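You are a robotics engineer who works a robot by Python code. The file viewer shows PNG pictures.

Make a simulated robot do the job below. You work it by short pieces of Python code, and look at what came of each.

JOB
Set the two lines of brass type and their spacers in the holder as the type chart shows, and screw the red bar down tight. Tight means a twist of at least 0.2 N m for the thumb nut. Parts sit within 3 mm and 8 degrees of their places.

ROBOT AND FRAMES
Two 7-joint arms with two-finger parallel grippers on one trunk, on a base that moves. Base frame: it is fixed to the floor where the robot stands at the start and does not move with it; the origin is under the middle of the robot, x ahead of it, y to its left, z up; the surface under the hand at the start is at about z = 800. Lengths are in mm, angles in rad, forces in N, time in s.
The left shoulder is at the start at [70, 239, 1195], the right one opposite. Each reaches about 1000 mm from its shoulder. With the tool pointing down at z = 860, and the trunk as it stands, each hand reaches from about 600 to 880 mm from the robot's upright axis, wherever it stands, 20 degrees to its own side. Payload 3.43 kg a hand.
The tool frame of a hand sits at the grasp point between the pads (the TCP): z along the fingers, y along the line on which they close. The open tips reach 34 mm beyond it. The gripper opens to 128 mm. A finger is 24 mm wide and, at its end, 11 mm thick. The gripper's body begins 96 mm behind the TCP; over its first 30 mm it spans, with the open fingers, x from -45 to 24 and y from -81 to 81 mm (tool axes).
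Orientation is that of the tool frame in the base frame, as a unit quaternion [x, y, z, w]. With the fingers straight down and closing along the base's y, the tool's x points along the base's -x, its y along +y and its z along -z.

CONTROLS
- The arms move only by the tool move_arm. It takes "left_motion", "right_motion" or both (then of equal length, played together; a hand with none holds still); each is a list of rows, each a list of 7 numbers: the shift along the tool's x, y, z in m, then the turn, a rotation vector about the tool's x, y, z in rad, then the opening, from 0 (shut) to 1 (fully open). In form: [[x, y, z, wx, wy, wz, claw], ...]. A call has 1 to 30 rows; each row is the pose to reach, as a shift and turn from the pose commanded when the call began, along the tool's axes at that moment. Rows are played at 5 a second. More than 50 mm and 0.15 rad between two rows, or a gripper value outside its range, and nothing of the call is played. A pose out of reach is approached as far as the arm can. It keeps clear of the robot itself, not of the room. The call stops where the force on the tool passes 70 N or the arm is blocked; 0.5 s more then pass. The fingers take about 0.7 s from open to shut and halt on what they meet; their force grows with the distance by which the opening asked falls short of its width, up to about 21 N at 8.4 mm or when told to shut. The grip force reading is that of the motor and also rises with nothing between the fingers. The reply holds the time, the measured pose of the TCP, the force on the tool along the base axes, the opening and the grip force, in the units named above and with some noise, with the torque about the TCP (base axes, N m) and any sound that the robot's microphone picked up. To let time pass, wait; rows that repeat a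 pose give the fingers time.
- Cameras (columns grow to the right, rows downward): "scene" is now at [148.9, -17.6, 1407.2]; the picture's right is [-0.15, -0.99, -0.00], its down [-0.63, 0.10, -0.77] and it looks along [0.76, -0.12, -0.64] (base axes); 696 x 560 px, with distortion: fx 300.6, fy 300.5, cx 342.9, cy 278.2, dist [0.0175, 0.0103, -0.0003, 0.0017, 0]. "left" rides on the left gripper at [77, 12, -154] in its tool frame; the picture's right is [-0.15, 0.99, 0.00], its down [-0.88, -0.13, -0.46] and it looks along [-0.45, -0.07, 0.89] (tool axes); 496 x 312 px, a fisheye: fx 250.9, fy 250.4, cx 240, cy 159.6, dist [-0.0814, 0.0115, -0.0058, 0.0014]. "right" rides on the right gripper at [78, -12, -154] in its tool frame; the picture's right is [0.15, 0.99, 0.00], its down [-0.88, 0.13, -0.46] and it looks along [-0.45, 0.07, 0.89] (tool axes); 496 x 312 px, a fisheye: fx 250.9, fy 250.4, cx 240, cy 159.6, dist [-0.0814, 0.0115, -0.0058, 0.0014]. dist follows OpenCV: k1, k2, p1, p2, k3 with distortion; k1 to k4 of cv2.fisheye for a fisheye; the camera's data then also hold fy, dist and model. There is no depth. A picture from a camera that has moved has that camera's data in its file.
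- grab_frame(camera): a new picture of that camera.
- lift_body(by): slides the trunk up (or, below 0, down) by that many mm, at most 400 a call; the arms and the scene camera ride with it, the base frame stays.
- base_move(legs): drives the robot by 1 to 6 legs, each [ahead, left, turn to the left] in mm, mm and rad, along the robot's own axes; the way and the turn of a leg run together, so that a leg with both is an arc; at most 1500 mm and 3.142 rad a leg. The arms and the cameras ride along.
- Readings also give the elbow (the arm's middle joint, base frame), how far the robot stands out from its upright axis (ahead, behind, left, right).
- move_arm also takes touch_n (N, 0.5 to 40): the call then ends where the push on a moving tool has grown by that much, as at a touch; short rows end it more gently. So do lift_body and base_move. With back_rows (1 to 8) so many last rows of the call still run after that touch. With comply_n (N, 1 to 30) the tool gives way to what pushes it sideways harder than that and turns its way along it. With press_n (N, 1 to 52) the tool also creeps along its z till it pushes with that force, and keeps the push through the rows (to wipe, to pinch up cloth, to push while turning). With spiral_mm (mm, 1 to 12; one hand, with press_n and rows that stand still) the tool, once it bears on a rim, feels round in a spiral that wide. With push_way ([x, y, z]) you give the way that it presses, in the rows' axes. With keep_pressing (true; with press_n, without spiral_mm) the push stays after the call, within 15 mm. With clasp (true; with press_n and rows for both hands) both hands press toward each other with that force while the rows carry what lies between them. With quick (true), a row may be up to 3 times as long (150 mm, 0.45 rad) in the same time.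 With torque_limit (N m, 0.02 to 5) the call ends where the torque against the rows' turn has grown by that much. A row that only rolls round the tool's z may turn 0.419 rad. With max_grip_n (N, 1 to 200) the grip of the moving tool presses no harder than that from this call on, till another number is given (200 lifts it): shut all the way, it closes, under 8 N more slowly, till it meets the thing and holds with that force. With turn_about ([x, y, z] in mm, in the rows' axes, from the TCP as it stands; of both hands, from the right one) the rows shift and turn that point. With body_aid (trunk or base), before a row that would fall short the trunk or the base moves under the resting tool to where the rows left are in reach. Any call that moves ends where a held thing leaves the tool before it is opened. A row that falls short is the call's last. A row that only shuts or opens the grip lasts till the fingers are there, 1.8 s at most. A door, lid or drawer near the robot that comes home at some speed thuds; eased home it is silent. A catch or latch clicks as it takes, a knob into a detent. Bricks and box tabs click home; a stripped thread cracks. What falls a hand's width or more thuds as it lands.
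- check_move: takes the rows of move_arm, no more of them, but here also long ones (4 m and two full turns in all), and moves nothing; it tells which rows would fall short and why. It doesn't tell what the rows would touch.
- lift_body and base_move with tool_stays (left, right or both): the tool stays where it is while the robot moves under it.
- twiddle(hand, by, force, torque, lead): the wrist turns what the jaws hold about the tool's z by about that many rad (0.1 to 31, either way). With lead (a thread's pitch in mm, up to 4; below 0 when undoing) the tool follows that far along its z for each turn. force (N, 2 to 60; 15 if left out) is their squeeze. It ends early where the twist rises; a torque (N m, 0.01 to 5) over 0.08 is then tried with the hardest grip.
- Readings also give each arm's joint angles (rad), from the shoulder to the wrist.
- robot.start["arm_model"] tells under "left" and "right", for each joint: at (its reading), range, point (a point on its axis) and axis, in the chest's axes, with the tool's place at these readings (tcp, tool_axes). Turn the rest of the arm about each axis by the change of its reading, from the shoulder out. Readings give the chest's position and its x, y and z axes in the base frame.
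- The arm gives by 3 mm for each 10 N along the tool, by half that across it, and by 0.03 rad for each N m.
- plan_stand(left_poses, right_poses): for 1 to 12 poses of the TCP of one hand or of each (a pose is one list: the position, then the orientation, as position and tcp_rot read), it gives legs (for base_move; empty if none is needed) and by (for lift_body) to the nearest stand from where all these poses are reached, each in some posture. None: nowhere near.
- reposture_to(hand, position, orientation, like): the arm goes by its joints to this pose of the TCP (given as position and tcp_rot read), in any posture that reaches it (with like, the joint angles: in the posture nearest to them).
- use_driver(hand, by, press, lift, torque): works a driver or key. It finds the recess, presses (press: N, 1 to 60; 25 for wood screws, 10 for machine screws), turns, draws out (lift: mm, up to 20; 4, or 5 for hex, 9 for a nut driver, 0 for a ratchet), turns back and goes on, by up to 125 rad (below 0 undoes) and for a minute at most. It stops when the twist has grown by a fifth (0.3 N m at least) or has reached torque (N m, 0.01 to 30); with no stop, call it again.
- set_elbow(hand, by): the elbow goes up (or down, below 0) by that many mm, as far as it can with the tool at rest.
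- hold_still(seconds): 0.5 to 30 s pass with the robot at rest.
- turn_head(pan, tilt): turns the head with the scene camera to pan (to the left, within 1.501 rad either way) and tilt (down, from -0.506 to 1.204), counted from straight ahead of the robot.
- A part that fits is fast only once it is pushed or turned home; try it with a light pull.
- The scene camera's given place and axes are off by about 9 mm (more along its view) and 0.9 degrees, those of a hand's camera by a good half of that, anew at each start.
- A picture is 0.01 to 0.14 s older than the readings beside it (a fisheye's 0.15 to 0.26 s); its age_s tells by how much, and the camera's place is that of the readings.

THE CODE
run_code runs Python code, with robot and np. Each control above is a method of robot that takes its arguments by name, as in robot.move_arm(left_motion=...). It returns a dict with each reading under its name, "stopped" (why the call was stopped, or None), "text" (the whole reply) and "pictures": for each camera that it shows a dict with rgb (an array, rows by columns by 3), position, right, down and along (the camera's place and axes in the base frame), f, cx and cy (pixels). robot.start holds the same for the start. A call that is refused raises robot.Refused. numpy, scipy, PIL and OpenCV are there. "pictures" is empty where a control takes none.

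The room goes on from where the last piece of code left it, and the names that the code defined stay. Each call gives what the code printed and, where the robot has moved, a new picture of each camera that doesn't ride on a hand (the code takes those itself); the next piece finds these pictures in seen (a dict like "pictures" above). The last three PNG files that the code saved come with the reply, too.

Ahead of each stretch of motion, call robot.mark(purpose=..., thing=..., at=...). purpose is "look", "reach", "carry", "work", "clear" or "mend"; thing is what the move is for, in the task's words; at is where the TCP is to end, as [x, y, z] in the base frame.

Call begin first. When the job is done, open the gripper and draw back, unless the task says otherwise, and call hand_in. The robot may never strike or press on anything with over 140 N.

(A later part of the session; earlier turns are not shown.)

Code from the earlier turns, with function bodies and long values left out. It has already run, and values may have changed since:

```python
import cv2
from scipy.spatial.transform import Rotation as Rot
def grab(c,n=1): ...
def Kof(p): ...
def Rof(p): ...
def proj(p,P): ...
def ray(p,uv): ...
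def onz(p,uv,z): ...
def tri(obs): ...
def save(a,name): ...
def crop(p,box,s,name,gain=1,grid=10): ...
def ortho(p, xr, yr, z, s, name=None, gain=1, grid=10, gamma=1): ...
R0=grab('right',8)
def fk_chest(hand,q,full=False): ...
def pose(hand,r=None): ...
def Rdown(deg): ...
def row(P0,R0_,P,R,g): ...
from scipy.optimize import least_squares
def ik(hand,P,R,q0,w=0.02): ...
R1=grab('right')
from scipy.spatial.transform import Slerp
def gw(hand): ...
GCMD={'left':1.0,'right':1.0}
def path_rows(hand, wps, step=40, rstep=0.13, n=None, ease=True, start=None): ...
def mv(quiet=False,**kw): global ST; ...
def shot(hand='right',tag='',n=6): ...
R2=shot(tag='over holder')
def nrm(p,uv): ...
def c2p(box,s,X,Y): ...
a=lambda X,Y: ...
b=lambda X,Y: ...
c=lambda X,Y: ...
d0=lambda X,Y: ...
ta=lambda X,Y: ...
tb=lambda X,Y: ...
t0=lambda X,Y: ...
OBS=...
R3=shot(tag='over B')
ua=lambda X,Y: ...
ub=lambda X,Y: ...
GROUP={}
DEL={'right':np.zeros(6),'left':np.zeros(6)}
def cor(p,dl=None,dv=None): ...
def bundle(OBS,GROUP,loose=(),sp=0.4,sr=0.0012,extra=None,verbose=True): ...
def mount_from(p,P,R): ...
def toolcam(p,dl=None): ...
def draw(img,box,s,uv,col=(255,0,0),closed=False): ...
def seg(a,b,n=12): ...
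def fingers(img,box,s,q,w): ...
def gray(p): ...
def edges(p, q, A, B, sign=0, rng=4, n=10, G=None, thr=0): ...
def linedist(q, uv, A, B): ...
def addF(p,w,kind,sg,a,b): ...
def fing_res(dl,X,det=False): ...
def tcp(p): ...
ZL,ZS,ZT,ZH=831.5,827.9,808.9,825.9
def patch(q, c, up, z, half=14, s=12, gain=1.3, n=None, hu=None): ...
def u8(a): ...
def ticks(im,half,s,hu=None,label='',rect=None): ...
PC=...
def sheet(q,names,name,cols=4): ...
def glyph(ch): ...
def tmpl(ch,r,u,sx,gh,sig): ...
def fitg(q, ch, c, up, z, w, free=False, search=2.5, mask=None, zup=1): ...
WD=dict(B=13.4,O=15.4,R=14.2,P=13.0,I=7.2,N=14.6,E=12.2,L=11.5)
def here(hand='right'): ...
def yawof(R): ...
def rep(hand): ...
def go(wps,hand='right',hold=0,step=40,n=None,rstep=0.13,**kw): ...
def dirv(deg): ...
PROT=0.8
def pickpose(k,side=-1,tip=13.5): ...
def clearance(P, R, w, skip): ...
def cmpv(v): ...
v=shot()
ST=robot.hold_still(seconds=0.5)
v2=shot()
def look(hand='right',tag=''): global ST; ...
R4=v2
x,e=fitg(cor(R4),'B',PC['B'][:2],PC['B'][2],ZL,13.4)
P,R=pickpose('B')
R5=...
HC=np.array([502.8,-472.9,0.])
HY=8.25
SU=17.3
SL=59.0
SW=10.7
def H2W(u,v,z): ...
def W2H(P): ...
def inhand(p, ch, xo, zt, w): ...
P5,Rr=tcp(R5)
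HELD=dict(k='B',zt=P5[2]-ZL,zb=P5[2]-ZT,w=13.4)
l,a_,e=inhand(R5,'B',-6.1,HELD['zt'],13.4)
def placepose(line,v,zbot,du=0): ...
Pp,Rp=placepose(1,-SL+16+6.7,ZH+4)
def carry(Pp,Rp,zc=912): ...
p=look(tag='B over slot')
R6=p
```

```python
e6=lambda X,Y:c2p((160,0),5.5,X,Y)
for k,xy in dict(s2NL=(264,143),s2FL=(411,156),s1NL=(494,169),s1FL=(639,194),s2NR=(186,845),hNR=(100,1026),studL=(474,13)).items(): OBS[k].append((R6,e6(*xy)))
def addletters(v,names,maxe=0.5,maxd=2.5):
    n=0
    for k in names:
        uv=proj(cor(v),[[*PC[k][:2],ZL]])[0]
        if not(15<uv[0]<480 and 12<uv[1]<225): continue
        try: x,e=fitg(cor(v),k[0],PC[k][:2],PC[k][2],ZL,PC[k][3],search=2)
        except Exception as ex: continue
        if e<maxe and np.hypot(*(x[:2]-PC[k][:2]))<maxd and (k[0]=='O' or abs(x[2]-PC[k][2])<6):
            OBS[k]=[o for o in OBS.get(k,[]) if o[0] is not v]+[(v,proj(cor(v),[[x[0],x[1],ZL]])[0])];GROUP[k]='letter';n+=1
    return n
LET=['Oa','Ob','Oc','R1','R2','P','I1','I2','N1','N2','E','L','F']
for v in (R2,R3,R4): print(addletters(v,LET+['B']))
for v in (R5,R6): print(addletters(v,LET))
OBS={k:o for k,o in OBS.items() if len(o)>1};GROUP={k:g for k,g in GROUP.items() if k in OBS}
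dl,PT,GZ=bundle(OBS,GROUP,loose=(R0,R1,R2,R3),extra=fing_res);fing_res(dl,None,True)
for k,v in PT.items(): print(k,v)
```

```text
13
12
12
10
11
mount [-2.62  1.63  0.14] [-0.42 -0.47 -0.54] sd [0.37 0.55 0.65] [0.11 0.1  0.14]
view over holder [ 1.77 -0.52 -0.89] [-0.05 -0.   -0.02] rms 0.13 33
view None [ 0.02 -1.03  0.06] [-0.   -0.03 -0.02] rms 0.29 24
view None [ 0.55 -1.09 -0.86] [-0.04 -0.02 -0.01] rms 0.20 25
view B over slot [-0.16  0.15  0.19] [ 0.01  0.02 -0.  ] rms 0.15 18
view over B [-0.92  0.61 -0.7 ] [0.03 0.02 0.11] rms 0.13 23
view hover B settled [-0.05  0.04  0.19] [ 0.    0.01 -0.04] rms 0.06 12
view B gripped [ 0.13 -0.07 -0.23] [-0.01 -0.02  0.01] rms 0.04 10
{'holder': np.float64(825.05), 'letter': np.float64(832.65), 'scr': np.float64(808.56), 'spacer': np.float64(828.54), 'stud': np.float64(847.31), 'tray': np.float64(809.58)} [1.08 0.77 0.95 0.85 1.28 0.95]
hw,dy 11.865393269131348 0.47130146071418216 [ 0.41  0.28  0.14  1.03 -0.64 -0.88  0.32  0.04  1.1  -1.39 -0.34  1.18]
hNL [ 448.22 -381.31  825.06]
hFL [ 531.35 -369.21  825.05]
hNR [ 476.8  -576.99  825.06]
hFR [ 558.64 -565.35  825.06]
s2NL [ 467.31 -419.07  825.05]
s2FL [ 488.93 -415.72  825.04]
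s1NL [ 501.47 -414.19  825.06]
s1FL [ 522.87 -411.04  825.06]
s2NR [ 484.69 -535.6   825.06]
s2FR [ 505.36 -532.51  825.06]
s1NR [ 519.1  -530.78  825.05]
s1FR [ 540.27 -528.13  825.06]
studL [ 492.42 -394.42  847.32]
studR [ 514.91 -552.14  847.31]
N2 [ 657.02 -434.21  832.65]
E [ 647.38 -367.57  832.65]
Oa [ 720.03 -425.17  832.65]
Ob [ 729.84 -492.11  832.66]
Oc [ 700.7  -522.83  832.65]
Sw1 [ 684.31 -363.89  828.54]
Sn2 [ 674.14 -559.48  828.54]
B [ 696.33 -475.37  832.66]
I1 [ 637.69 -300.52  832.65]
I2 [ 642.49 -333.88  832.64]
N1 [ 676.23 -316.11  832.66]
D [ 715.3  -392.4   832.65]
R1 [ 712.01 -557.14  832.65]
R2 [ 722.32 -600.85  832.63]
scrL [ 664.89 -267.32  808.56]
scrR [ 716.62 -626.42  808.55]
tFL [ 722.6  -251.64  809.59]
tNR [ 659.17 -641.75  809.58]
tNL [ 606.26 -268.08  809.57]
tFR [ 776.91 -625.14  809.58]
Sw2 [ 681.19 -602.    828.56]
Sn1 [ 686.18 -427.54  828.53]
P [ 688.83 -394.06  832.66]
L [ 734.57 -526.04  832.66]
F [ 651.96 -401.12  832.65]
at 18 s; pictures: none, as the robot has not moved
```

```python
DEL['right']=dl.copy();ZL,ZS,ZT,ZH=832.65,828.55,809.6,825.05
for k in PC:
    if k in PT: PC[k][:2]=PT[k][:2].tolist()
HC=np.r_[np.mean([PT[k][:2] for k in PT if k[:2] in('s1','s2')],0),0];HY=8.45;print(HC)
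HELD.update(zt=P5[2]-ZL,zb=P5[2]-ZT)
print(inhand(R5,'B',-7,HELD['zt'],13.4),inhand(R6,'B',-7,HELD['zt'],13.4))
def hedges(p,spec):
    q=cor(p);out={}
    for nm,(A,B,sg,rng) in spec.items():
        e=edges(p,q,H2W(*A,ZH),H2W(*B,ZH),sign=sg,rng=rng,n=14)
        out[nm]=np.array([W2H(X) for X in onz(q,e,ZH)]).reshape(-1,2)
    return out
spec={'outN':((-42,-40),(-42,70),0,3),'outF':((42,-10),(42,70),0,3),'s2N':((-28.1,-40),(-28.1,52),0,1.5),'s2F':((-6.5,-10),(-6.5,52),0,2),'s1N':((6.5,-10),(6.5,52),0,2),'s1F':((28.1,-10),(28.1,52),0,1.5)}
for k,v in hedges(R6,spec).items(): print(k,np.polyfit(v[:,1],v[:,0],1)*[57.3,1],v[:,0])
def hview(p,z=None,half=85,hu=48,s=8,gain=1.9,v0=0,u0=0,model=True):
    z=ZH if z is None else z
    im=u8(patch(cor(p),H2W(u0,v0,0),HY,z,half=half,hu=hu,s=s,gain=gain));ticks(im,half,s,hu)
    T=lambda u,v:(int(round((half-(v-v0))*s)),int(round((hu-(u-u0))*s)))
    if model:
        for u in (SU,-SU):
            for su in (-1,1):
                for sv in (-1,1):
                    c=(u+su*SW,sv*SL);cv2.line(im,T(*c),T(c[0]-su*4,c[1]),(255,0,0),1);cv2.line(im,T(*c),T(c[0],c[1]-sv*6),(255,0,0),1)
    return im
save(hview(R6),'a.png')
P,R=tcp(R6);print('foot middle in holder axes',W2H(P+R@[-7,0,HELD['zb']]),(P+R@[-7,0,HELD['zb']])[2])
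```

```text
[ 503.75 -473.38    0.  ]
(array([-6.81, -0.31, 24.26]), np.float64(-1.3754663572741208), 0.5892401933670044) (array([-6.5 , -0.27, 24.27]), np.float64(0.5514739625097036), 0.5165811777114868)
outN [  0.14 -41.53] [-41.43 -41.63 -42.   -41.18 -41.46 -41.64 -41.82 -41.3  -41.48 -41.65 -41.14 -41.48 -41.48 -41.23]
outF [ 0.45 41.67] [41.38 41.83 41.91 41.74 41.66 41.83 41.92 41.75 42.08 42.   42.08 42.   42.42 42.17]
s2N [  0.08 -27.9 ] [-27.55 -28.1  -28.19 -27.83 -28.19 -27.84 -28.01 -27.76 -27.84 -27.93 -27.85 -27.93 -27.68 -27.85]
s2F [ 0.5  -6.06] [-5.99 -6.41 -5.99 -6.16 -5.66 -6.17 -5.59 -6.09 -5.76 -5.76 -5.68 -5.52 -5.93 -5.53]
s1N [0.16 6.37] [6.33 6.42 6.16 6.42 6.67 6.17 6.5  6.66 6.25 6.5  6.58 6.26 6.42 6.66]
s1F [ 0.38 28.24] [27.93 28.27 28.44 28.52 28.35 28.1  28.18 28.35 28.43 28.51 28.51 28.59 28.59 28.51]
foot middle in holder axes [ 16.79 -34.65] 829.6572317648026
at 18 s; pictures: a.png
```

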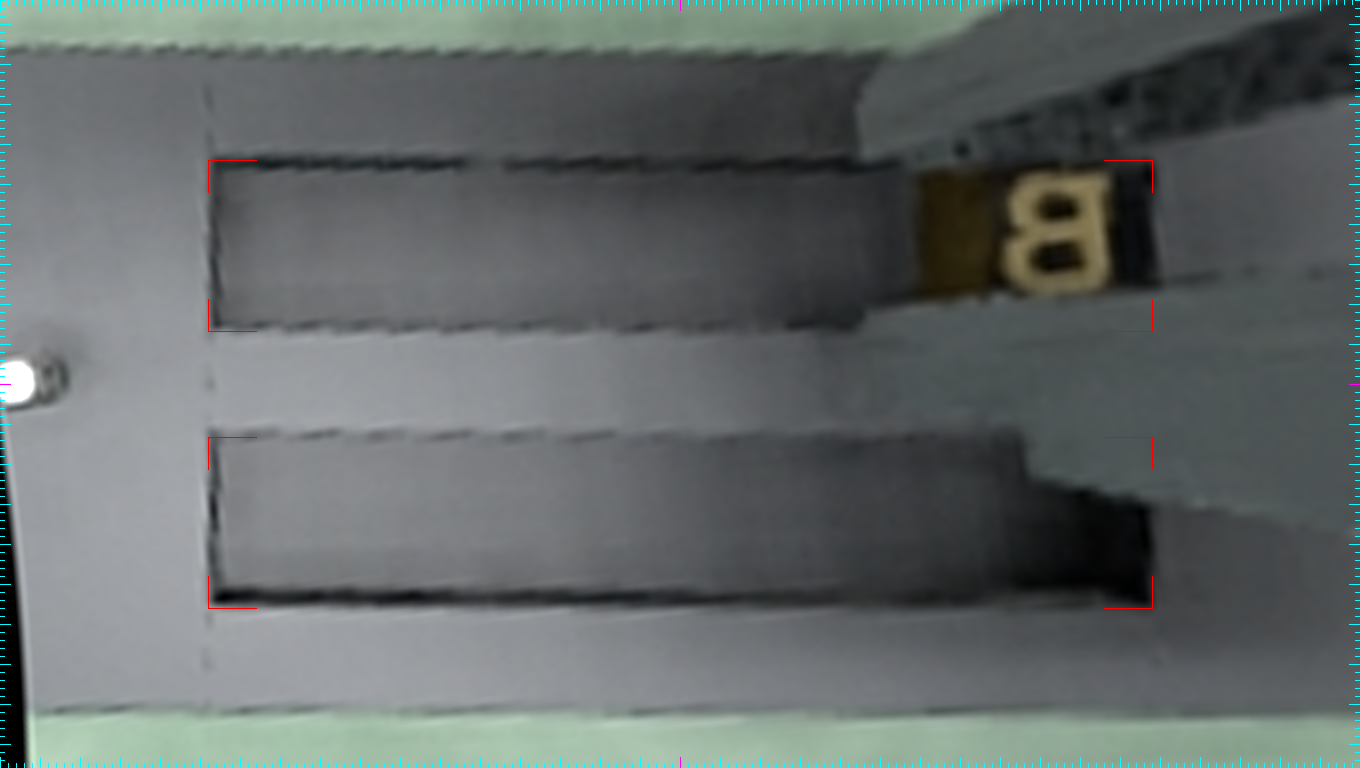

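```python
HY=8.2;SW=10.9;SU=17.15;HC=H2W(0.1,0,0);HELD['x']=-6.5;YOFF=-0.2
def placepose(line,v,zbot,du=0):
    R=Rdown(HY+90);u=SU if line==1 else -SU
    return H2W(u+du-YOFF,v-HELD['x'],zbot+HELD['zb']),R
def foot(p=None):
    P,R=here() if p is None else tcp(p);X=P+R@[HELD['x'],YOFF,HELD['zb']];return np.r_[W2H(X),X[2]]
def lower(line,v,zend,touch=4,du=0,dz=2.5):
    P0,R0_=here();Pe,Re=placepose(line,v,zend,du);g=GCMD['right']
    n=max(2,int(np.ceil((P0[2]-Pe[2])/dz)))
    rows=[row(P0,R0_,np.r_[Pe[:2],P0[2]+(Pe[2]-P0[2])*(i+1)/n],Re,g) for i in range(n)]
    mv(right_motion=rows,touch_n=touch);print('foot',foot())
vB=-SL+16+6.7
lower(1,vB,813)
p=look(tag='B down');rep('right');print(foot())
save(hview(p),'a.png')
```

```text
right t 19.6 P [ 525.87 -499.24  860.99] yaw 98.14 z [-0.0006, 0.0027] F [-0.8, -0.1, -0.8] T [0.02, 0.06, 0.0] w 15.5 gf 12.0 stopped: None
foot [ 17.89 -35.12 813.66]
right t 20.1 P [ 525.93 -499.24  860.88] yaw 98.14 z [-0.0008, 0.0027] F [0.0, -0.4, 0.3] T [-0.04, 0.01, 0.01] w 15.5 gf 12.6 stopped: None
[ 17.94 -35.13 813.55]
at 20 s; pictures: scene, a.png
```

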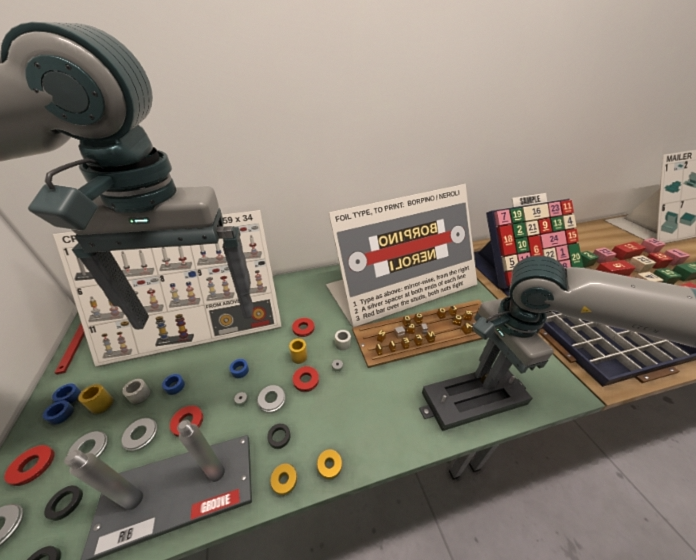

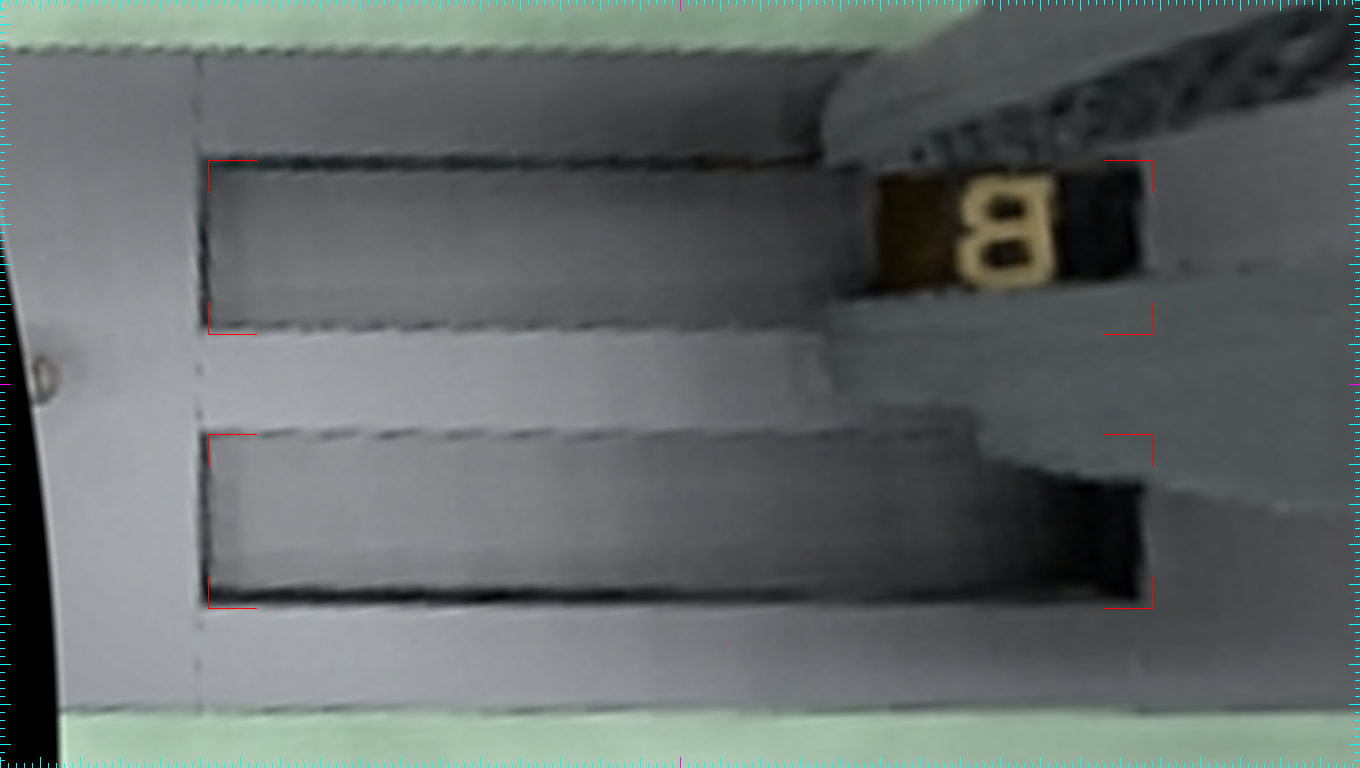

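```python
R7=p
print(inhand(p,'B',HELD['x'],HELD['zt'],13.4))
g=GCMD['right']
mv(right_motion=[[0,0,0.001*k,0,0,0,g] for k in (1,2,3,4)],touch_n=3);print(foot())
p=look(tag='B floor');rep('right');print(foot());R8=p
print(inhand(p,'B',HELD['x'],HELD['zt'],13.4))
save(hview(p),'a.png')
```

```text
(array([-6.52, -0.28, 24.26]), np.float64(0.701190694048023), 0.46511390805244446)
right t 21.2 P [ 525.64 -499.86  860.62] yaw 98.22 z [-0.0001, 0.0011] F [-1.2, 0.6, 0.6] T [0.02, 0.0, 0.0] w 15.5 gf 12.4 stopped: stopped in row 3 (right hand): the force on the tool changed by as much as was asked; the commanded pose now lies on the row's line, as far along as the tool got
   ["stopped in row 3 (right hand): the force on the tool changed by as much as was asked; the commanded pose now lies on the row's line, as far along as the tool got"]
[ 17.59 -35.78 813.3 ]
right t 21.7 P [ 525.57 -499.91  860.65] yaw 98.20 z [0.0002, 0.0007] F [0.7, 0.6, 1.0] T [-0.02, -0.02, 0.03] w 15.5 gf 12.3 stopped: None
[ 17.53 -35.84 813.34]
(array([-6.5 , -0.31, 24.26]), np.float64(0.947802127460875), 0.5164969563484192)
at 22 s; pictures: scene, a.png
```

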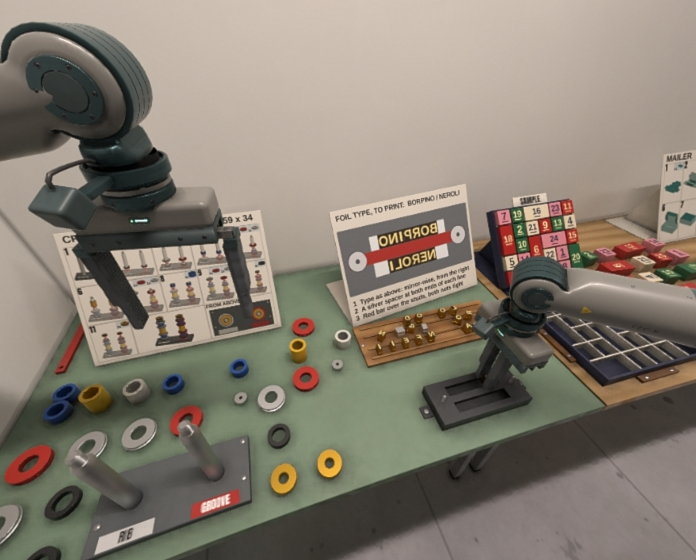

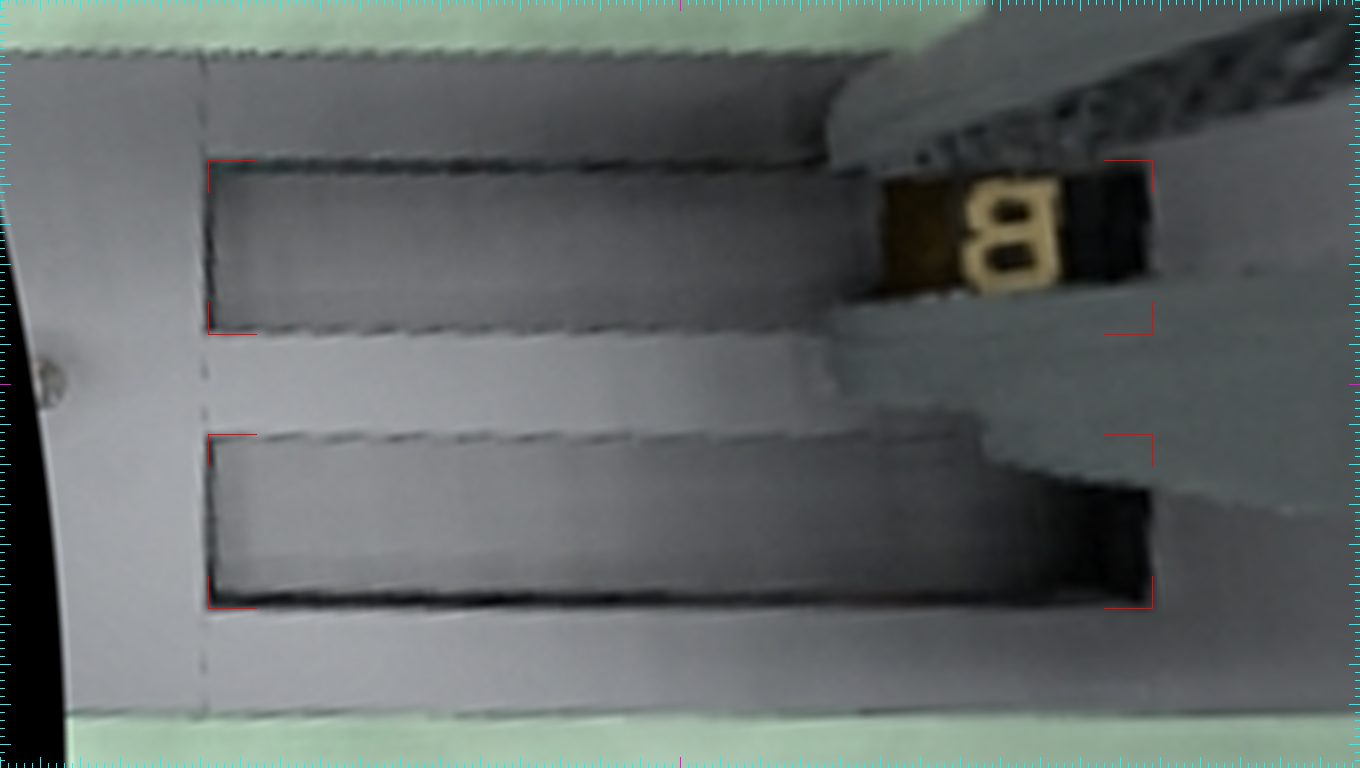

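```python
ZF=813.3
GONE={'B'};SET={1:[('B',-35.6)],2:[]}
def outline(k):
    x,y,up,wd=PC[k];t=np.linspace(-1,1,21);E=np.r_[np.c_[t,t*0+1],np.c_[t,t*0-1],np.c_[t*0+1,t],np.c_[t*0-1,t]]
    return np.array([x,y,0])+E[:,:1]*wd/2*dirv(up-90)+E[:,1:]*8*dirv(up)
def plan_pick(k,side=-1,tip=13.6,flip=0,prot=None,cap=3.6):
    x,y,up,w=PC[k];up+=flip;xo=side*(12+(PROT if prot is None else prot)-w/2);R=Rdown(up+90)
    P=np.array([x,y,ZT+tip+34])-xo*dirv(up+90)
    L=(np.vstack([outline(j) for j in PC if j!=k and j not in GONE]+[[[0,0,0]]])-[P[0],P[1],0])@R
    bs=[];cl=[]
    for sg in (1,-1):
        best=None
        for b in np.arange(8.2,8+cap+.01,.1):
            dx=np.abs(L[:,0])-12;dy=np.abs(sg*L[:,1]-(b+5.6))-5.6
            dd=np.where((dx>0)&(dy>0),np.hypot(dx,dy),np.maximum(dx,dy)).min();c=min(dd,b-8)
            if best is None or c>best[0]+1e-6: best=(c,b)
        bs.append(best[1]);cl.append(round(float(best[0]),1))
    return dict(k=k,P=P,R=R,open=bs[0]+bs[1],shift=(bs[0]-bs[1])/2,cl=cl,xo=xo,flip=flip)
for k in PC:
    if k in GONE: continue
    for fl in ((0,180) if k[0] in 'ONIS' else (0,)):
        pl=plan_pick(k,flip=fl);print(k,fl,'yaw %.0f open %.1f shift %.1f'%(yawof(pl['R']),pl['open'],pl['shift']),pl['cl'])
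def to_hover(pl,zc=905,rise=20):
    P,R=here();Pp=pl['P']+pl['R'][:,1]*pl['shift']+[0,0,18];Rp=pl['R'];g0=GCMD['right'];g=(pl['open']-.4)/128
    d=Pp-P;d[2]=0;L=np.linalg.norm(d);d/=L;sl=Slerp([0,1],Rot.from_matrix([R,Rp]))
    robot.mark(purpose='reach',thing=name(pl['k']),at=pl['P'].tolist())
    go([(P+[0,0,rise],R,g0),(np.r_[(P+d*35)[:2],zc],sl(.12).as_matrix(),g0),(np.r_[(Pp-d*35)[:2],zc-3],sl(.9).as_matrix(),g),(Pp+[0,0,10],Rp,g),(Pp,Rp,g)],step=30)
def name(k): return ('silver spacer (%s)'%('wide' if k[1]=='w' else 'narrow')) if k[0]=='S' else 'brass type '+k[0]
def release(k,w=22):
    P,R=here();robot.mark(purpose='clear',thing=name(k),at=(P+[0,0,20]).tolist())
    mv(right_motion=[[0,0,0,0,0,0,w/128]],quiet=True)
def tray_shift(p,skip=()):
    D=[]
    for k in LET:
        if k in GONE or k in skip: continue
        uv=proj(cor(p),[[*PC[k][:2],ZL]])[0];Pt,Rt=tcp(p);l=Rt.T@(np.r_[PC[k][:2],ZL]-Pt)
        if not(25<uv[0]<470 and 15<uv[1]<210) or np.hypot(l[0],l[1])>110: continue
        if l[0]<22 and 5<abs(l[1])<50: continue
        try: x,e=fitg(cor(p),k[0],PC[k][:2],PC[k][2],ZL,PC[k][3],search=2)
        except Exception: continue
        if e<.52: D.append((k,x[:2]-PC[k][:2],round(e,2),round(x[2]-PC[k][2],1)))
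    return D
def show_pick(p,pl,name_='a.png'):
    k=pl['k'];q=cor(p);z=ZS if k[0]=='S' else ZL
    im=ticks(u8(patch(q,PC[k][:2],PC[k][2]+pl['flip'],z,half=40,s=10,gain=1.5)),40,10,label=k,rect=(PC[k][3],16))
    save(im,name_)
release('B')
pl=plan_pick('Ob');to_hover(pl)
p=look(tag='hover Ob');rep('right')
for d_ in tray_shift(p): print(d_)
show_pick(p,pl)
```

```text
Oa 0 yaw 98 open 22.5 shift 0.3 [3.6, 2.9]
Oa 180 yaw -82 open 22.5 shift -0.3 [2.9, 3.6]
Ob 0 yaw 98 open 23.2 shift 0.0 [3.6, 3.6]
Ob 180 yaw -82 open 23.2 shift 0.0 [3.6, 3.6]
Oc 0 yaw 157 open 19.8 shift 1.7 [3.6, -1.0]
Oc 180 yaw -23 open 19.9 shift -1.6 [0.3, 3.6]
R1 0 yaw 162 open 20.3 shift -1.4 [0.7, 3.6]
R2 0 yaw 13 open 23.2 shift 0.0 [3.6, 3.6]
P 0 yaw -16 open 22.1 shift -0.1 [2.8, -1.5]
I1 0 yaw 98 open 23.2 shift 0.0 [3.6, 3.6]
I1 180 yaw -82 open 22.6 shift 0.3 [3.6, 3.0]
I2 0 yaw 98 open 22.6 shift -0.3 [3.0, 3.6]
I2 180 yaw -82 open 23.2 shift 0.0 [3.6, 3.6]
N1 0 yaw 47 open 23.2 shift 0.0 [3.6, 3.6]
N1 180 yaw -133 open 23.2 shift 0.0 [3.6, 3.6]
N2 0 yaw 98 open 20.5 shift -1.3 [0.9, 3.6]
N2 180 yaw -82 open 20.5 shift 1.3 [3.6, 0.9]
E 0 yaw 98 open 23.2 shift 0.0 [3.6, 3.6]
L 0 yaw 98 open 21.2 shift 1.0 [3.6, 1.5]
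Sw1 0 yaw 98 open 23.2 shift 0.0 [3.6, 3.6]
Sw1 180 yaw -82 open 23.2 shift 0.0 [3.6, 3.6]
Sw2 0 yaw 98 open 23.2 shift 0.0 [3.6, 3.6]
Sw2 180 yaw -82 open 23.2 shift 0.0 [3.6, 3.6]
Sn1 0 yaw 90 open 19.9 shift 0.8 [2.8, 1.0]
Sn1 180 yaw -90 open 19.6 shift -1.3 [0.5, 3.0]
Sn2 0 yaw -169 open 19.8 shift -1.7 [-3.3, 3.6]
Sn2 180 yaw 11 open 19.8 shift 1.7 [3.6, -3.7]
A 0 yaw 98 open 20.3 shift -1.4 [0.6, 3.6]
D 0 yaw 98 open 19.8 shift 1.7 [3.6, -2.2]
F 0 yaw 98 open 23.2 shift 0.0 [3.6, 3.6]
right t 24.6 P [ 727.16 -486.27  874.12] yaw 98.51 z [-0.007, -0.0037] F [-0.6, -0.8, -0.9] T [0.03, 0.02, 0.0] w 22.3 gf 0.0 stopped: None
right t 25.1 P [ 728.04 -484.71  874.23] yaw 98.31 z [-0.0035, -0.0028] F [0.1, 0.0, -0.1] T [-0.03, -0.01, -0.04] w 22.3 gf 0.1 stopped: None
('Oa', array([1.02, 0.71]), 0.35, np.float64(3.1))
('Ob', array([0.82, 0.72]), 0.35, np.float64(-3.9))
('P', array([1.11, 0.72]), 0.34, np.float64(-0.3))
('N2', array([0.92, 0.62]), 0.43, np.float64(0.5))
('L', array([0.89, 0.42]), 0.34, np.float64(-0.7))
at 25 s; pictures: scene, a.png
```

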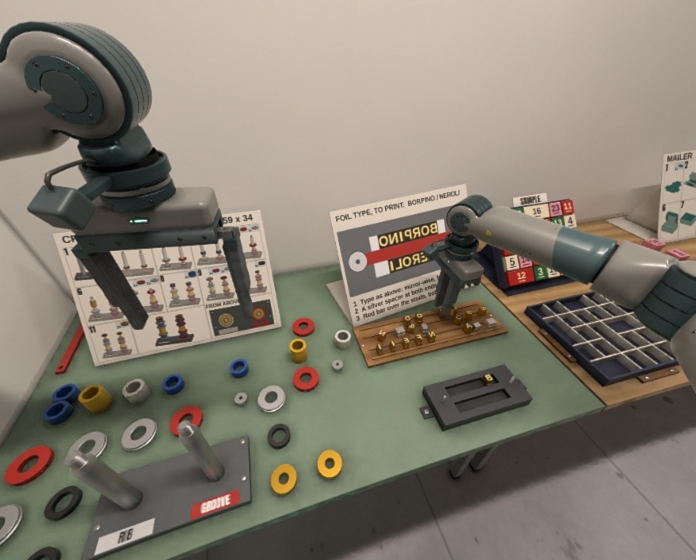

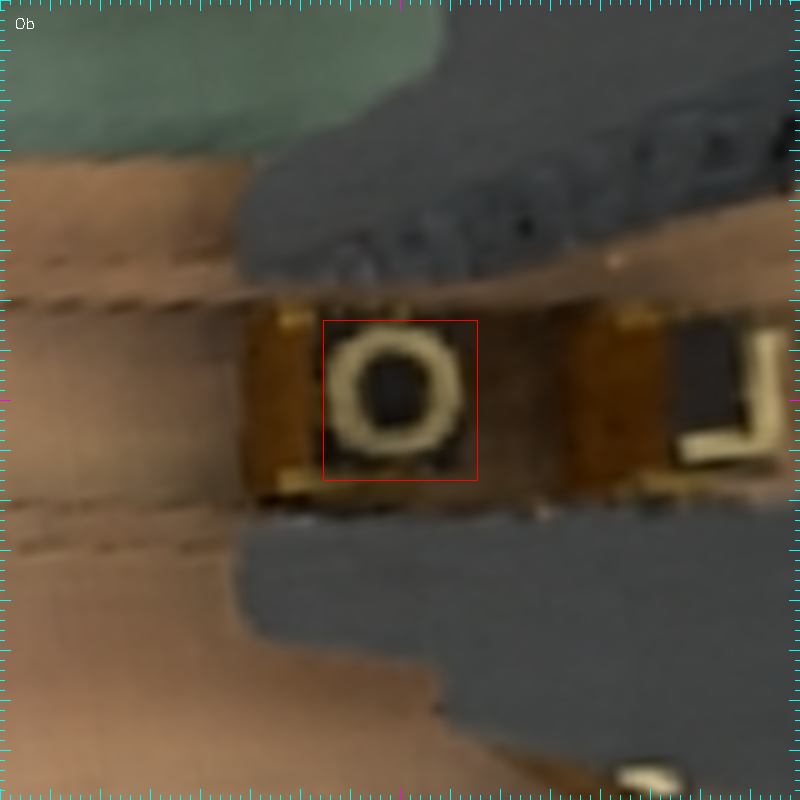

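```python
def look(hand='right',tag='',t=0.7):
    global ST
    ST=robot.hold_still(seconds=t);return shot(hand,tag,n=5)
def grip(pl,sh,touch=5,gw=10.5):
    global HELD
    P0,R0_=here();P=pl['P']+[sh[0],sh[1],0];R=pl['R'];Pe=P+R[:,1]*pl['shift'];g=GCMD['right']
    n=4;rows=[row(P0,R0_,np.r_[Pe[:2],P0[2]+(Pe[2]-P0[2])*f],R,g) for f in (.15,.4,.7,1)]
    mv(right_motion=rows,touch_n=touch)
    if ST['stopped']: return False
    if abs(pl['shift'])>.4: mv(right_motion=[[0,-pl['shift']/1000,0,0,0,0,gw/128]]*3)
    else: mv(right_motion=[[0,0,0,0,0,0,gw/128]])
    Pg,_=here();k=pl['k']
    HELD=dict(k=k,zt=Pg[2]-(ZS if k[0]=='S' else ZL),zb=Pg[2]-ZT,w=PC[k][3],x=pl['xo']);GONE.add(k)
    return 14<ST['right_grip_width']<17
def carry(Pp,Rp,zc=910):
    P,R=here();g=GCMD['right']
    d=Pp-P;d[2]=0;L=np.linalg.norm(d);d/=L
    sl=Slerp([0,1],Rot.from_matrix([R,Rp]))
    A=np.r_[P[:2],P[2]+29];B=np.r_[Pp[:2],Pp[2]+14]
    M1=np.r_[(P+d*35)[:2],zc];M2=np.r_[(Pp-d*35)[:2],zc+3]
    robot.mark(purpose='carry',thing=name(HELD['k']),at=(Pp-[0,0,16]).tolist())
    return go([(A,R,g),(M1,sl(.12).as_matrix(),g),(M2,sl(.9).as_matrix(),g),(B,Rp,g),(Pp,Rp,g)],step=30)
def fmask(uv,w,q):
    # true where a pixel is clear of the fingers and the gripper's body
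    ok=uv[:,1]<205+(uv[:,0]-150)*.1
    for sg in (-1,1):
        pts=[(x,sg*(w/2+y),z) for x in (-13.5,13.5) for y,z in ((-1.5,35.5),(13,35.5),(22,12),(30,-90),(-1.5,-90))]
        hull=cv2.convexHull(proj(q,pts).astype(np.float32))
        ok&=np.array([cv2.pointPolygonTest(hull,(float(a),float(b)),False)<0 for a,b in uv])
    return ok
def hloc(p,verbose=True):
    # where the holder is in this picture, relative to the model: du, dv, slope
    q=cor(p);tq=toolcam(p);w=p['st']['right_grip_width'];Gg=p['rgb'][...,1]-.5*(p['rgb'][...,0]+p['rgb'][...,2])+.3*gray(p)
    def ed(A,B,rng,G=None,n=24,sign=0):
        e=edges(p,q,H2W(*A,ZH),H2W(*B,ZH),rng=rng,n=n,G=G,thr=1.5,sign=sign)
        e=e[(e[:,1]>6)&(e[:,0]>4)&(e[:,0]<490)]
        if len(e)==0: return np.zeros((0,2))
        e=e[fmask(e,w,tq)]
        return np.array([W2H(X) for X in onz(q,e,ZH)]).reshape(-1,2) if len(e) else np.zeros((0,2))
    N=ed((-41.7,-95),(-41.7,95),4,Gg,40);F=ed((41.7,-95),(41.7,95),4,Gg,40)
    A=np.r_[np.c_[np.ones(len(N)),N[:,1],-np.ones(len(N))],np.c_[np.ones(len(F)),F[:,1],np.ones(len(F))]];y=np.r_[N[:,0],F[:,0]]
    s=least_squares(lambda x:np.r_[A@x-y,(x[2]-41.7)*.5],[0,0,41.7],loss='soft_l1',f_scale=.3).x
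    out={'du':s[0],'slope':s[1],'half':s[2]}
    ends={'s2R':ed((-25,-SL),(-9,-SL),3,n=8),'s1R':ed((10,-SL),(25,-SL),3,n=8),'R':ed((-38,-98.8),(38,-98.8),4,Gg),'L':ed((-38,98.8),(-14,98.8),4,Gg,8),'L2':ed((14,98.8),(38,98.8),4,Gg,8)}
    for k,e in ends.items():
        if len(e)>2: out[k]=float(np.median(e[:,1]+s[1]*e[:,0]))
    if verbose: print({k:round(float(v),4 if k=='slope' else 2) for k,v in out.items()},len(N),len(F))
    return out
ZLH=ZF+23.05
def inslot(p,k,line,v):
    u=SU if line==1 else -SU;x,e=fitg(cor(p),k[0],H2W(u,v,0)[:2],HY,ZLH,WD[k[0]],search=2.5)
    return np.r_[W2H(x[:2]),x[2]-HY],round(e,2)
for v in (R6,R7,R8): hloc(v)
sh=np.mean([d_[1] for d_ in tray_shift(p)],0)
if grip(pl,sh):
    vt=SET[1][-1][1]+WD['B']/2+WD['O']/2
    carry(*placepose(1,vt+3.5,ZH+4))
    p=look(tag='Ob over slot');rep('right');print(foot(p));hloc(p)
    print('in hand',inhand(p,'O',HELD['x'],HELD['zt'],HELD['w']),'B',inslot(p,'B',1,SET[1][-1][1]))
    save(hview(p),'a.png')
```

```text
{'du': 0.05, 'slope': -0.0002, 'half': 41.67, 's1R': -59.11, 'R': -99.18} 32 22
{'du': 0.38, 'slope': 0.0004, 'half': 41.6, 's1R': -57.7, 'R': -97.81} 32 20
{'du': -0.05, 'slope': -0.0003, 'half': 41.67, 's1R': -58.66, 'R': -99.05} 33 21
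right t 26.4 P [ 730.34 -487.97  857.24] yaw 98.25 z [-0.0062, -0.0037] F [1.0, 0.0, -0.7] T [-0.03, -0.01, 0.0] w 22.3 gf 0.0 stopped: None
right t 27.4 P [ 730.42 -488.24  857.09] yaw 98.22 z [-0.0074, -0.0034] F [0.0, 0.1, 0.7] T [-0.04, -0.03, -0.02] w 15.4 gf 13.0 stopped: None
right t 29.7 P [ 523.73 -483.6   876.1 ] yaw 98.39 z [0.0068, 0.0049] F [-0.4, -0.4, -0.4] T [0.0, -0.01, 0.03] w 15.4 gf 12.0 stopped: None
right t 30.4 P [ 523.39 -483.66  876.34] yaw 98.39 z [0.0072, 0.0044] F [0.5, 0.6, -0.7] T [0.02, -0.02, 0.0] w 15.3 gf 12.0 stopped: None
[ 18.06 -17.92 828.83]
{'du': 0.76, 'slope': -0.0013, 'half': 41.64, 's1R': -58.47, 'R': -98.57, 'L2': 99.99} 33 21
in hand (array([-4.58, -0.27, 24.44]), np.float64(-17.785186711512495), 0.6073257923126221) B (array([ 18.09, -35.64,   6.52]), 0.82)
at 30 s; pictures: scene, a.png
```

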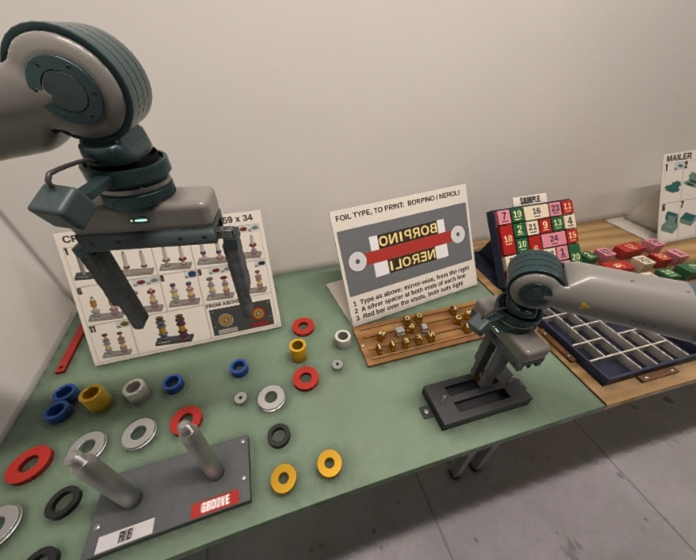

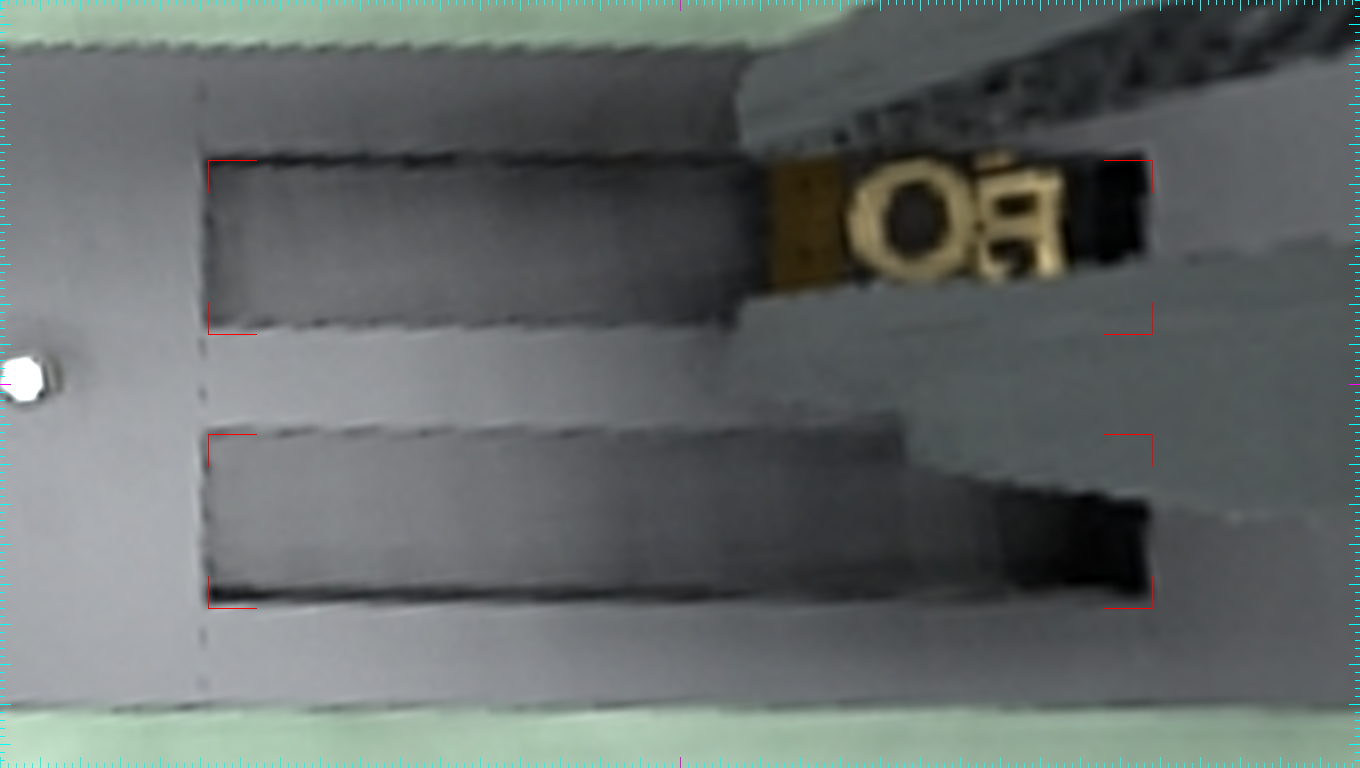

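```python
def hdv(h):
    c=[h[k]+r for k,r in (('R',98.95),('s1R',58.9),('s2R',58.9)) if k in h]
    m=np.median(c) if c else 0.
    c=[x for x in c if abs(x-m)<.7];return float(np.mean(c)) if c else 0.
def set_down(p,line,vt,gap=3.0,touch=4,zend=None):
    h=hloc(p,False);dv=hdv(h);f=foot(p);P0,R0_=tcp(p);g=GCMD['right'];u=(SU if line==1 else -SU)
    U=lambda v:u+h['du']+h['slope']*v
    zend=ZF+.6 if zend is None else zend
    pts=[(vt+gap,ZH+2.5),(vt+gap,ZH),(vt+gap,ZH-3),(vt+gap,ZH-6),(vt+gap*.8,ZF+2.5),(vt+gap*.4,zend+.4),(vt,zend),(vt,zend)]
    rows=[row(P0,R0_,P0+(U(v)-f[0])*dirv(HY)+(v+dv-f[1])*dirv(HY+90)+[0,0,z-f[2]],R0_,g) for v,z in pts]
    mv(right_motion=rows,touch_n=touch)
    p=look(tag=HELD['k']+' down');h=hloc(p);f=foot(p)-[h['du'],hdv(h),0];print('foot (true)',f,'aim',u,vt,'F',ST['right_wrist_force'])
    if HELD['k'][0]!='S': print('in hand',inhand(p,HELD['k'][0],HELD['x'],HELD['zt'],HELD['w']))
    for k,v in SET[line][-3:]:
        if k[0]!='S': x,e=inslot(p,k,line,v+hdv(h));print('  ',k,x-[h['du'],hdv(h),0],e,'was',round(v,2))
    save(hview(p,z=ZLH,s=10,half=68,hu=36),'a.png');return p,f
HELD['x']=-4.6;SET[1]=[('B',-36.1)]
p,f=set_down(p,1,-36.1+14.4-.3)
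```

```text
right t 32.2 P [ 523.15 -487.04  861.32] yaw 98.35 z [0.0053, 0.004] F [-0.8, 0.7, 2.3] T [0.03, 0.03, 0.0] w 15.4 gf 12.6 stopped: None
{'du': -0.01, 'slope': 0.0005, 'half': 41.91, 's1R': -59.2} 32 21
foot (true) [ 17.25 -20.59 813.85] aim 17.15 -22.000000000000004 F [-0.6, 0.4, 2.2]
in hand (array([-4.44, -0.31, 24.44]), np.float64(-6.964624852646921), 0.4686056673526764)
   B [ 17.56 -36.62   0.31] 0.56 was -36.1
at 33 s; pictures: scene, a.png
```

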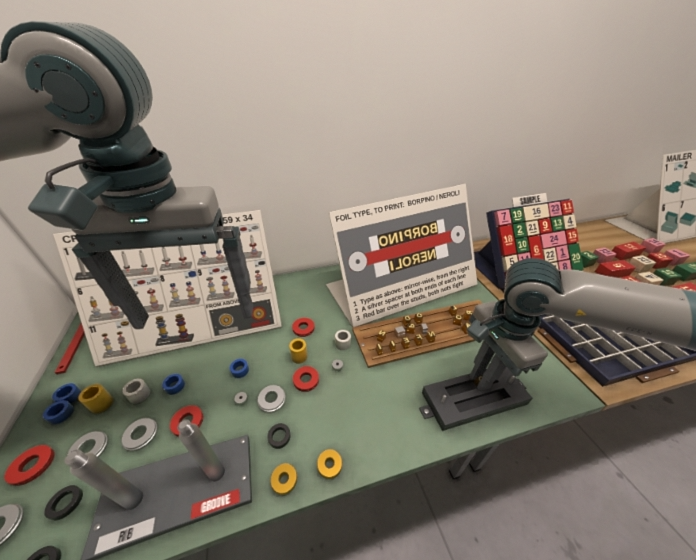

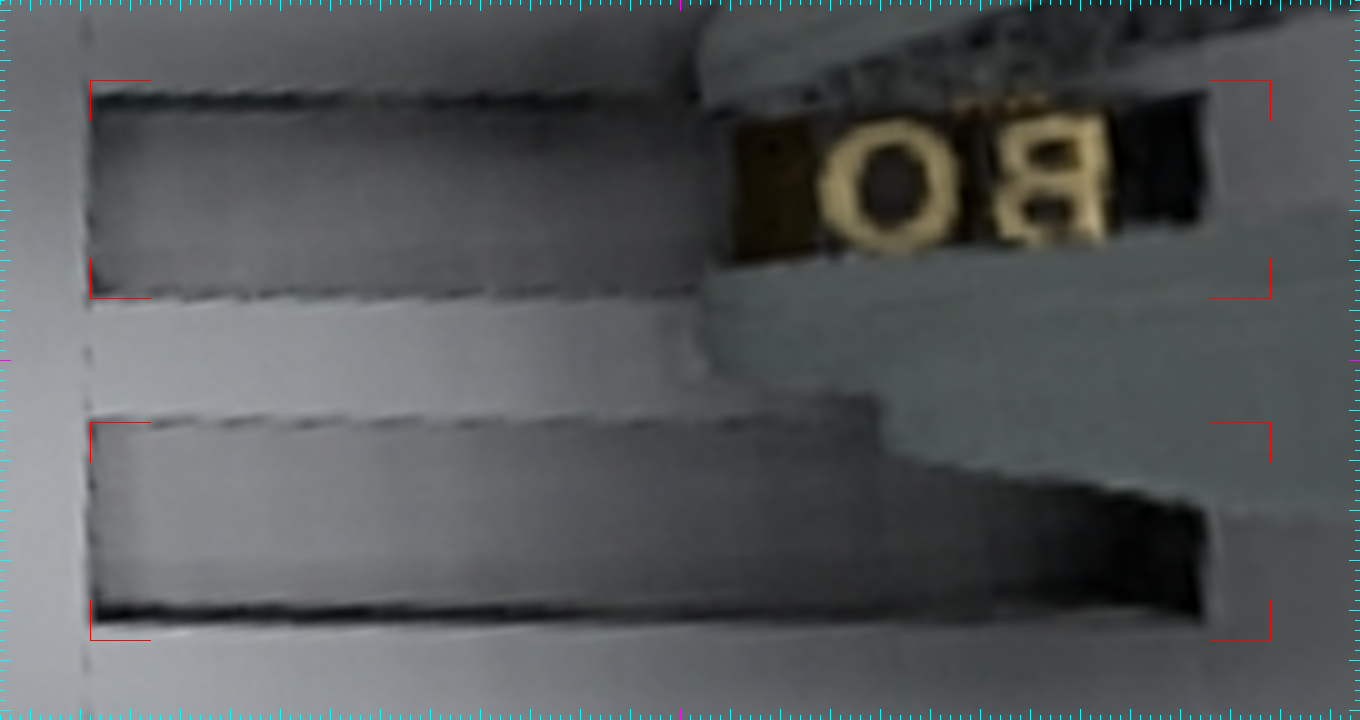

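```python
def report(line,vt=None):
    p=look(tag=HELD['k']+' down');h=hloc(p);f=foot(p)-[h['du'],hdv(h),0];print('foot (true)',f,'aim',vt,'F',ST['right_wrist_force'])
    if HELD['k'][0]!='S': print('in hand',inhand(p,HELD['k'][0],HELD['x'],HELD['zt'],HELD['w']))
    for k,v in SET[line][-3:]:
        if k[0]!='S': x,e=inslot(p,k,line,v+hdv(h));print('  ',k,x-[h['du'],hdv(h),0],e,'was',round(v,2))
    save(hview(p,z=ZLH,s=10,half=68,hu=36),'a.png');return p,f
def slide(dv,dz=0,touch=4):
    g=GCMD['right'];mv(right_motion=[[dv/2000,0,-dz/1000,0,0,0,g],[dv/1000,0,-dz/1000,0,0,0,g]],touch_n=touch)
slide(-1.8,.4);p,f=report(1,-22.2)
```

```text
right t 33.8 P [ 524.13 -488.94  860.48] yaw 98.38 z [0.0056, 0.0033] F [0.6, -0.2, 0.0] T [-0.02, 0.0, -0.01] w 15.3 gf 12.6 stopped: None
{'du': 0.53, 'slope': -0.0002, 'half': 41.73, 's1R': -58.48, 'R': -99.19} 32 21
foot (true) [ 17.14 -23.23 813.01] aim -22.2 F [0.3, 0.7, -0.9]
in hand (array([-4.47, -0.28, 24.44]), np.float64(-9.656941814565386), 0.4660777449607849)
   B [ 17.43 -37.53  -1.99] 0.55 was -36.1
at 35 s; pictures: scene, a.png
```

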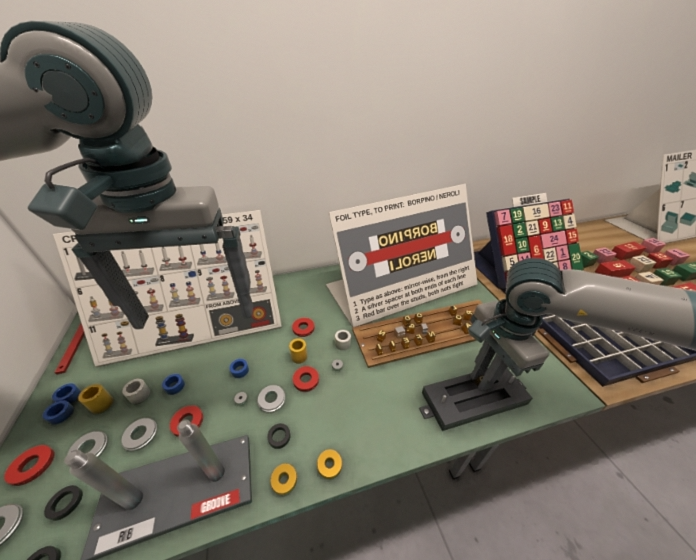

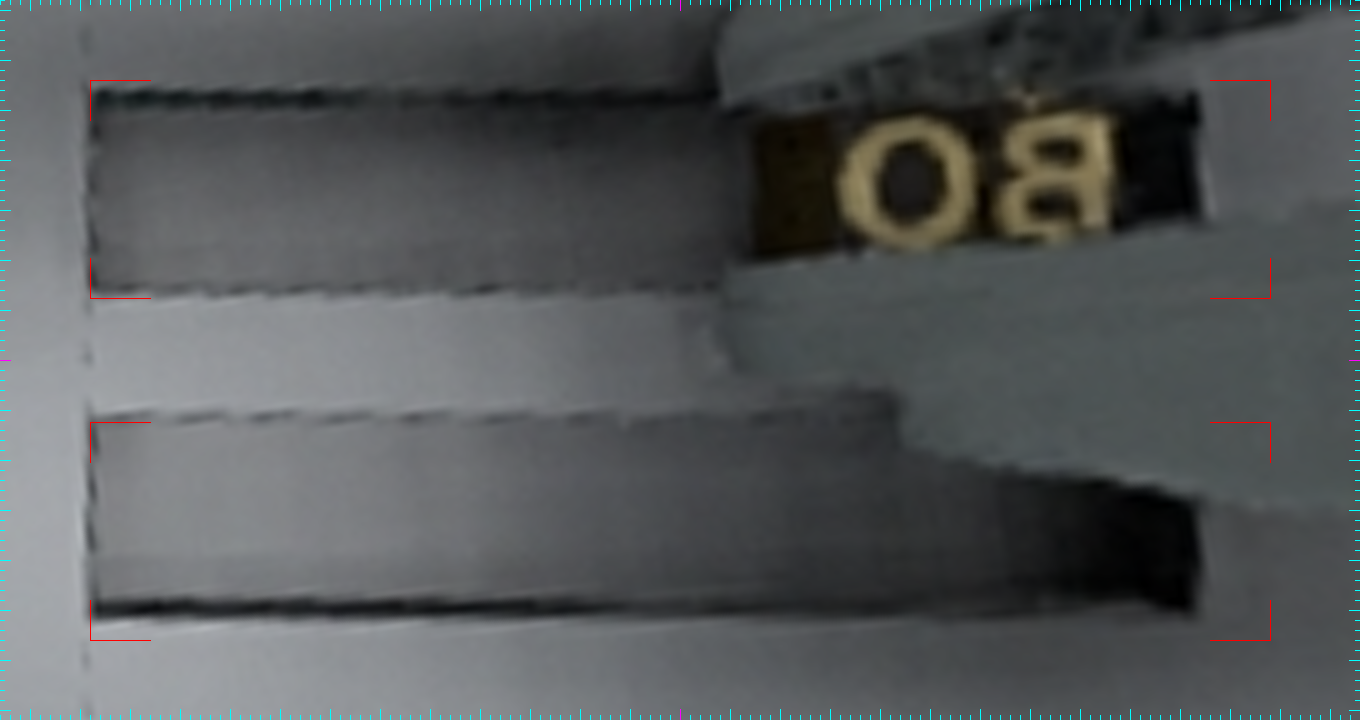

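```python
SET[1]=[('B',-37.5),('Ob',-23.1)]
def next_piece(k,**kw):
    global pl,p,sh
    release(HELD['k'])
    pl=plan_pick(k,**kw);print('clearances',pl['cl']);to_hover(pl)
    p=look(tag='hover '+k);rep('right');D=tray_shift(p)
    for d_ in D: print(d_)
    sh=np.median([d_[1] for d_ in D],0) if D else np.zeros(2)
    own=[d_[1] for d_ in D if d_[0]==k]
    if own: sh=(sh+own[0])/2
    print('shift',sh);show_pick(p,pl)
next_piece('R2')
```

```text
clearances [3.6, 3.6]
right t 38.4 P [ 727.62 -601.84  877.89] yaw 13.04 z [-0.0003, 0.001] F [1.2, 0.5, 0.9] T [0.02, -0.03, 0.04] w 22.3 gf 0.0 stopped: None
right t 39.1 P [ 727.32 -601.6   876.92] yaw 13.16 z [0.0019, 0.0016] F [-0.1, 0.2, 0.1] T [-0.03, -0.01, 0.03] w 22.3 gf 0.0 stopped: None
('Oc', array([ 0.38, -0.84]), 0.35, np.float64(-0.0))
('R2', array([ 0.54, -0.78]), 0.49, np.float64(-0.8))
('L', array([ 0.25, -0.73]), 0.36, np.float64(-1.6))
shift [ 0.46 -0.78]
at 39 s; pictures: scene, a.png
```

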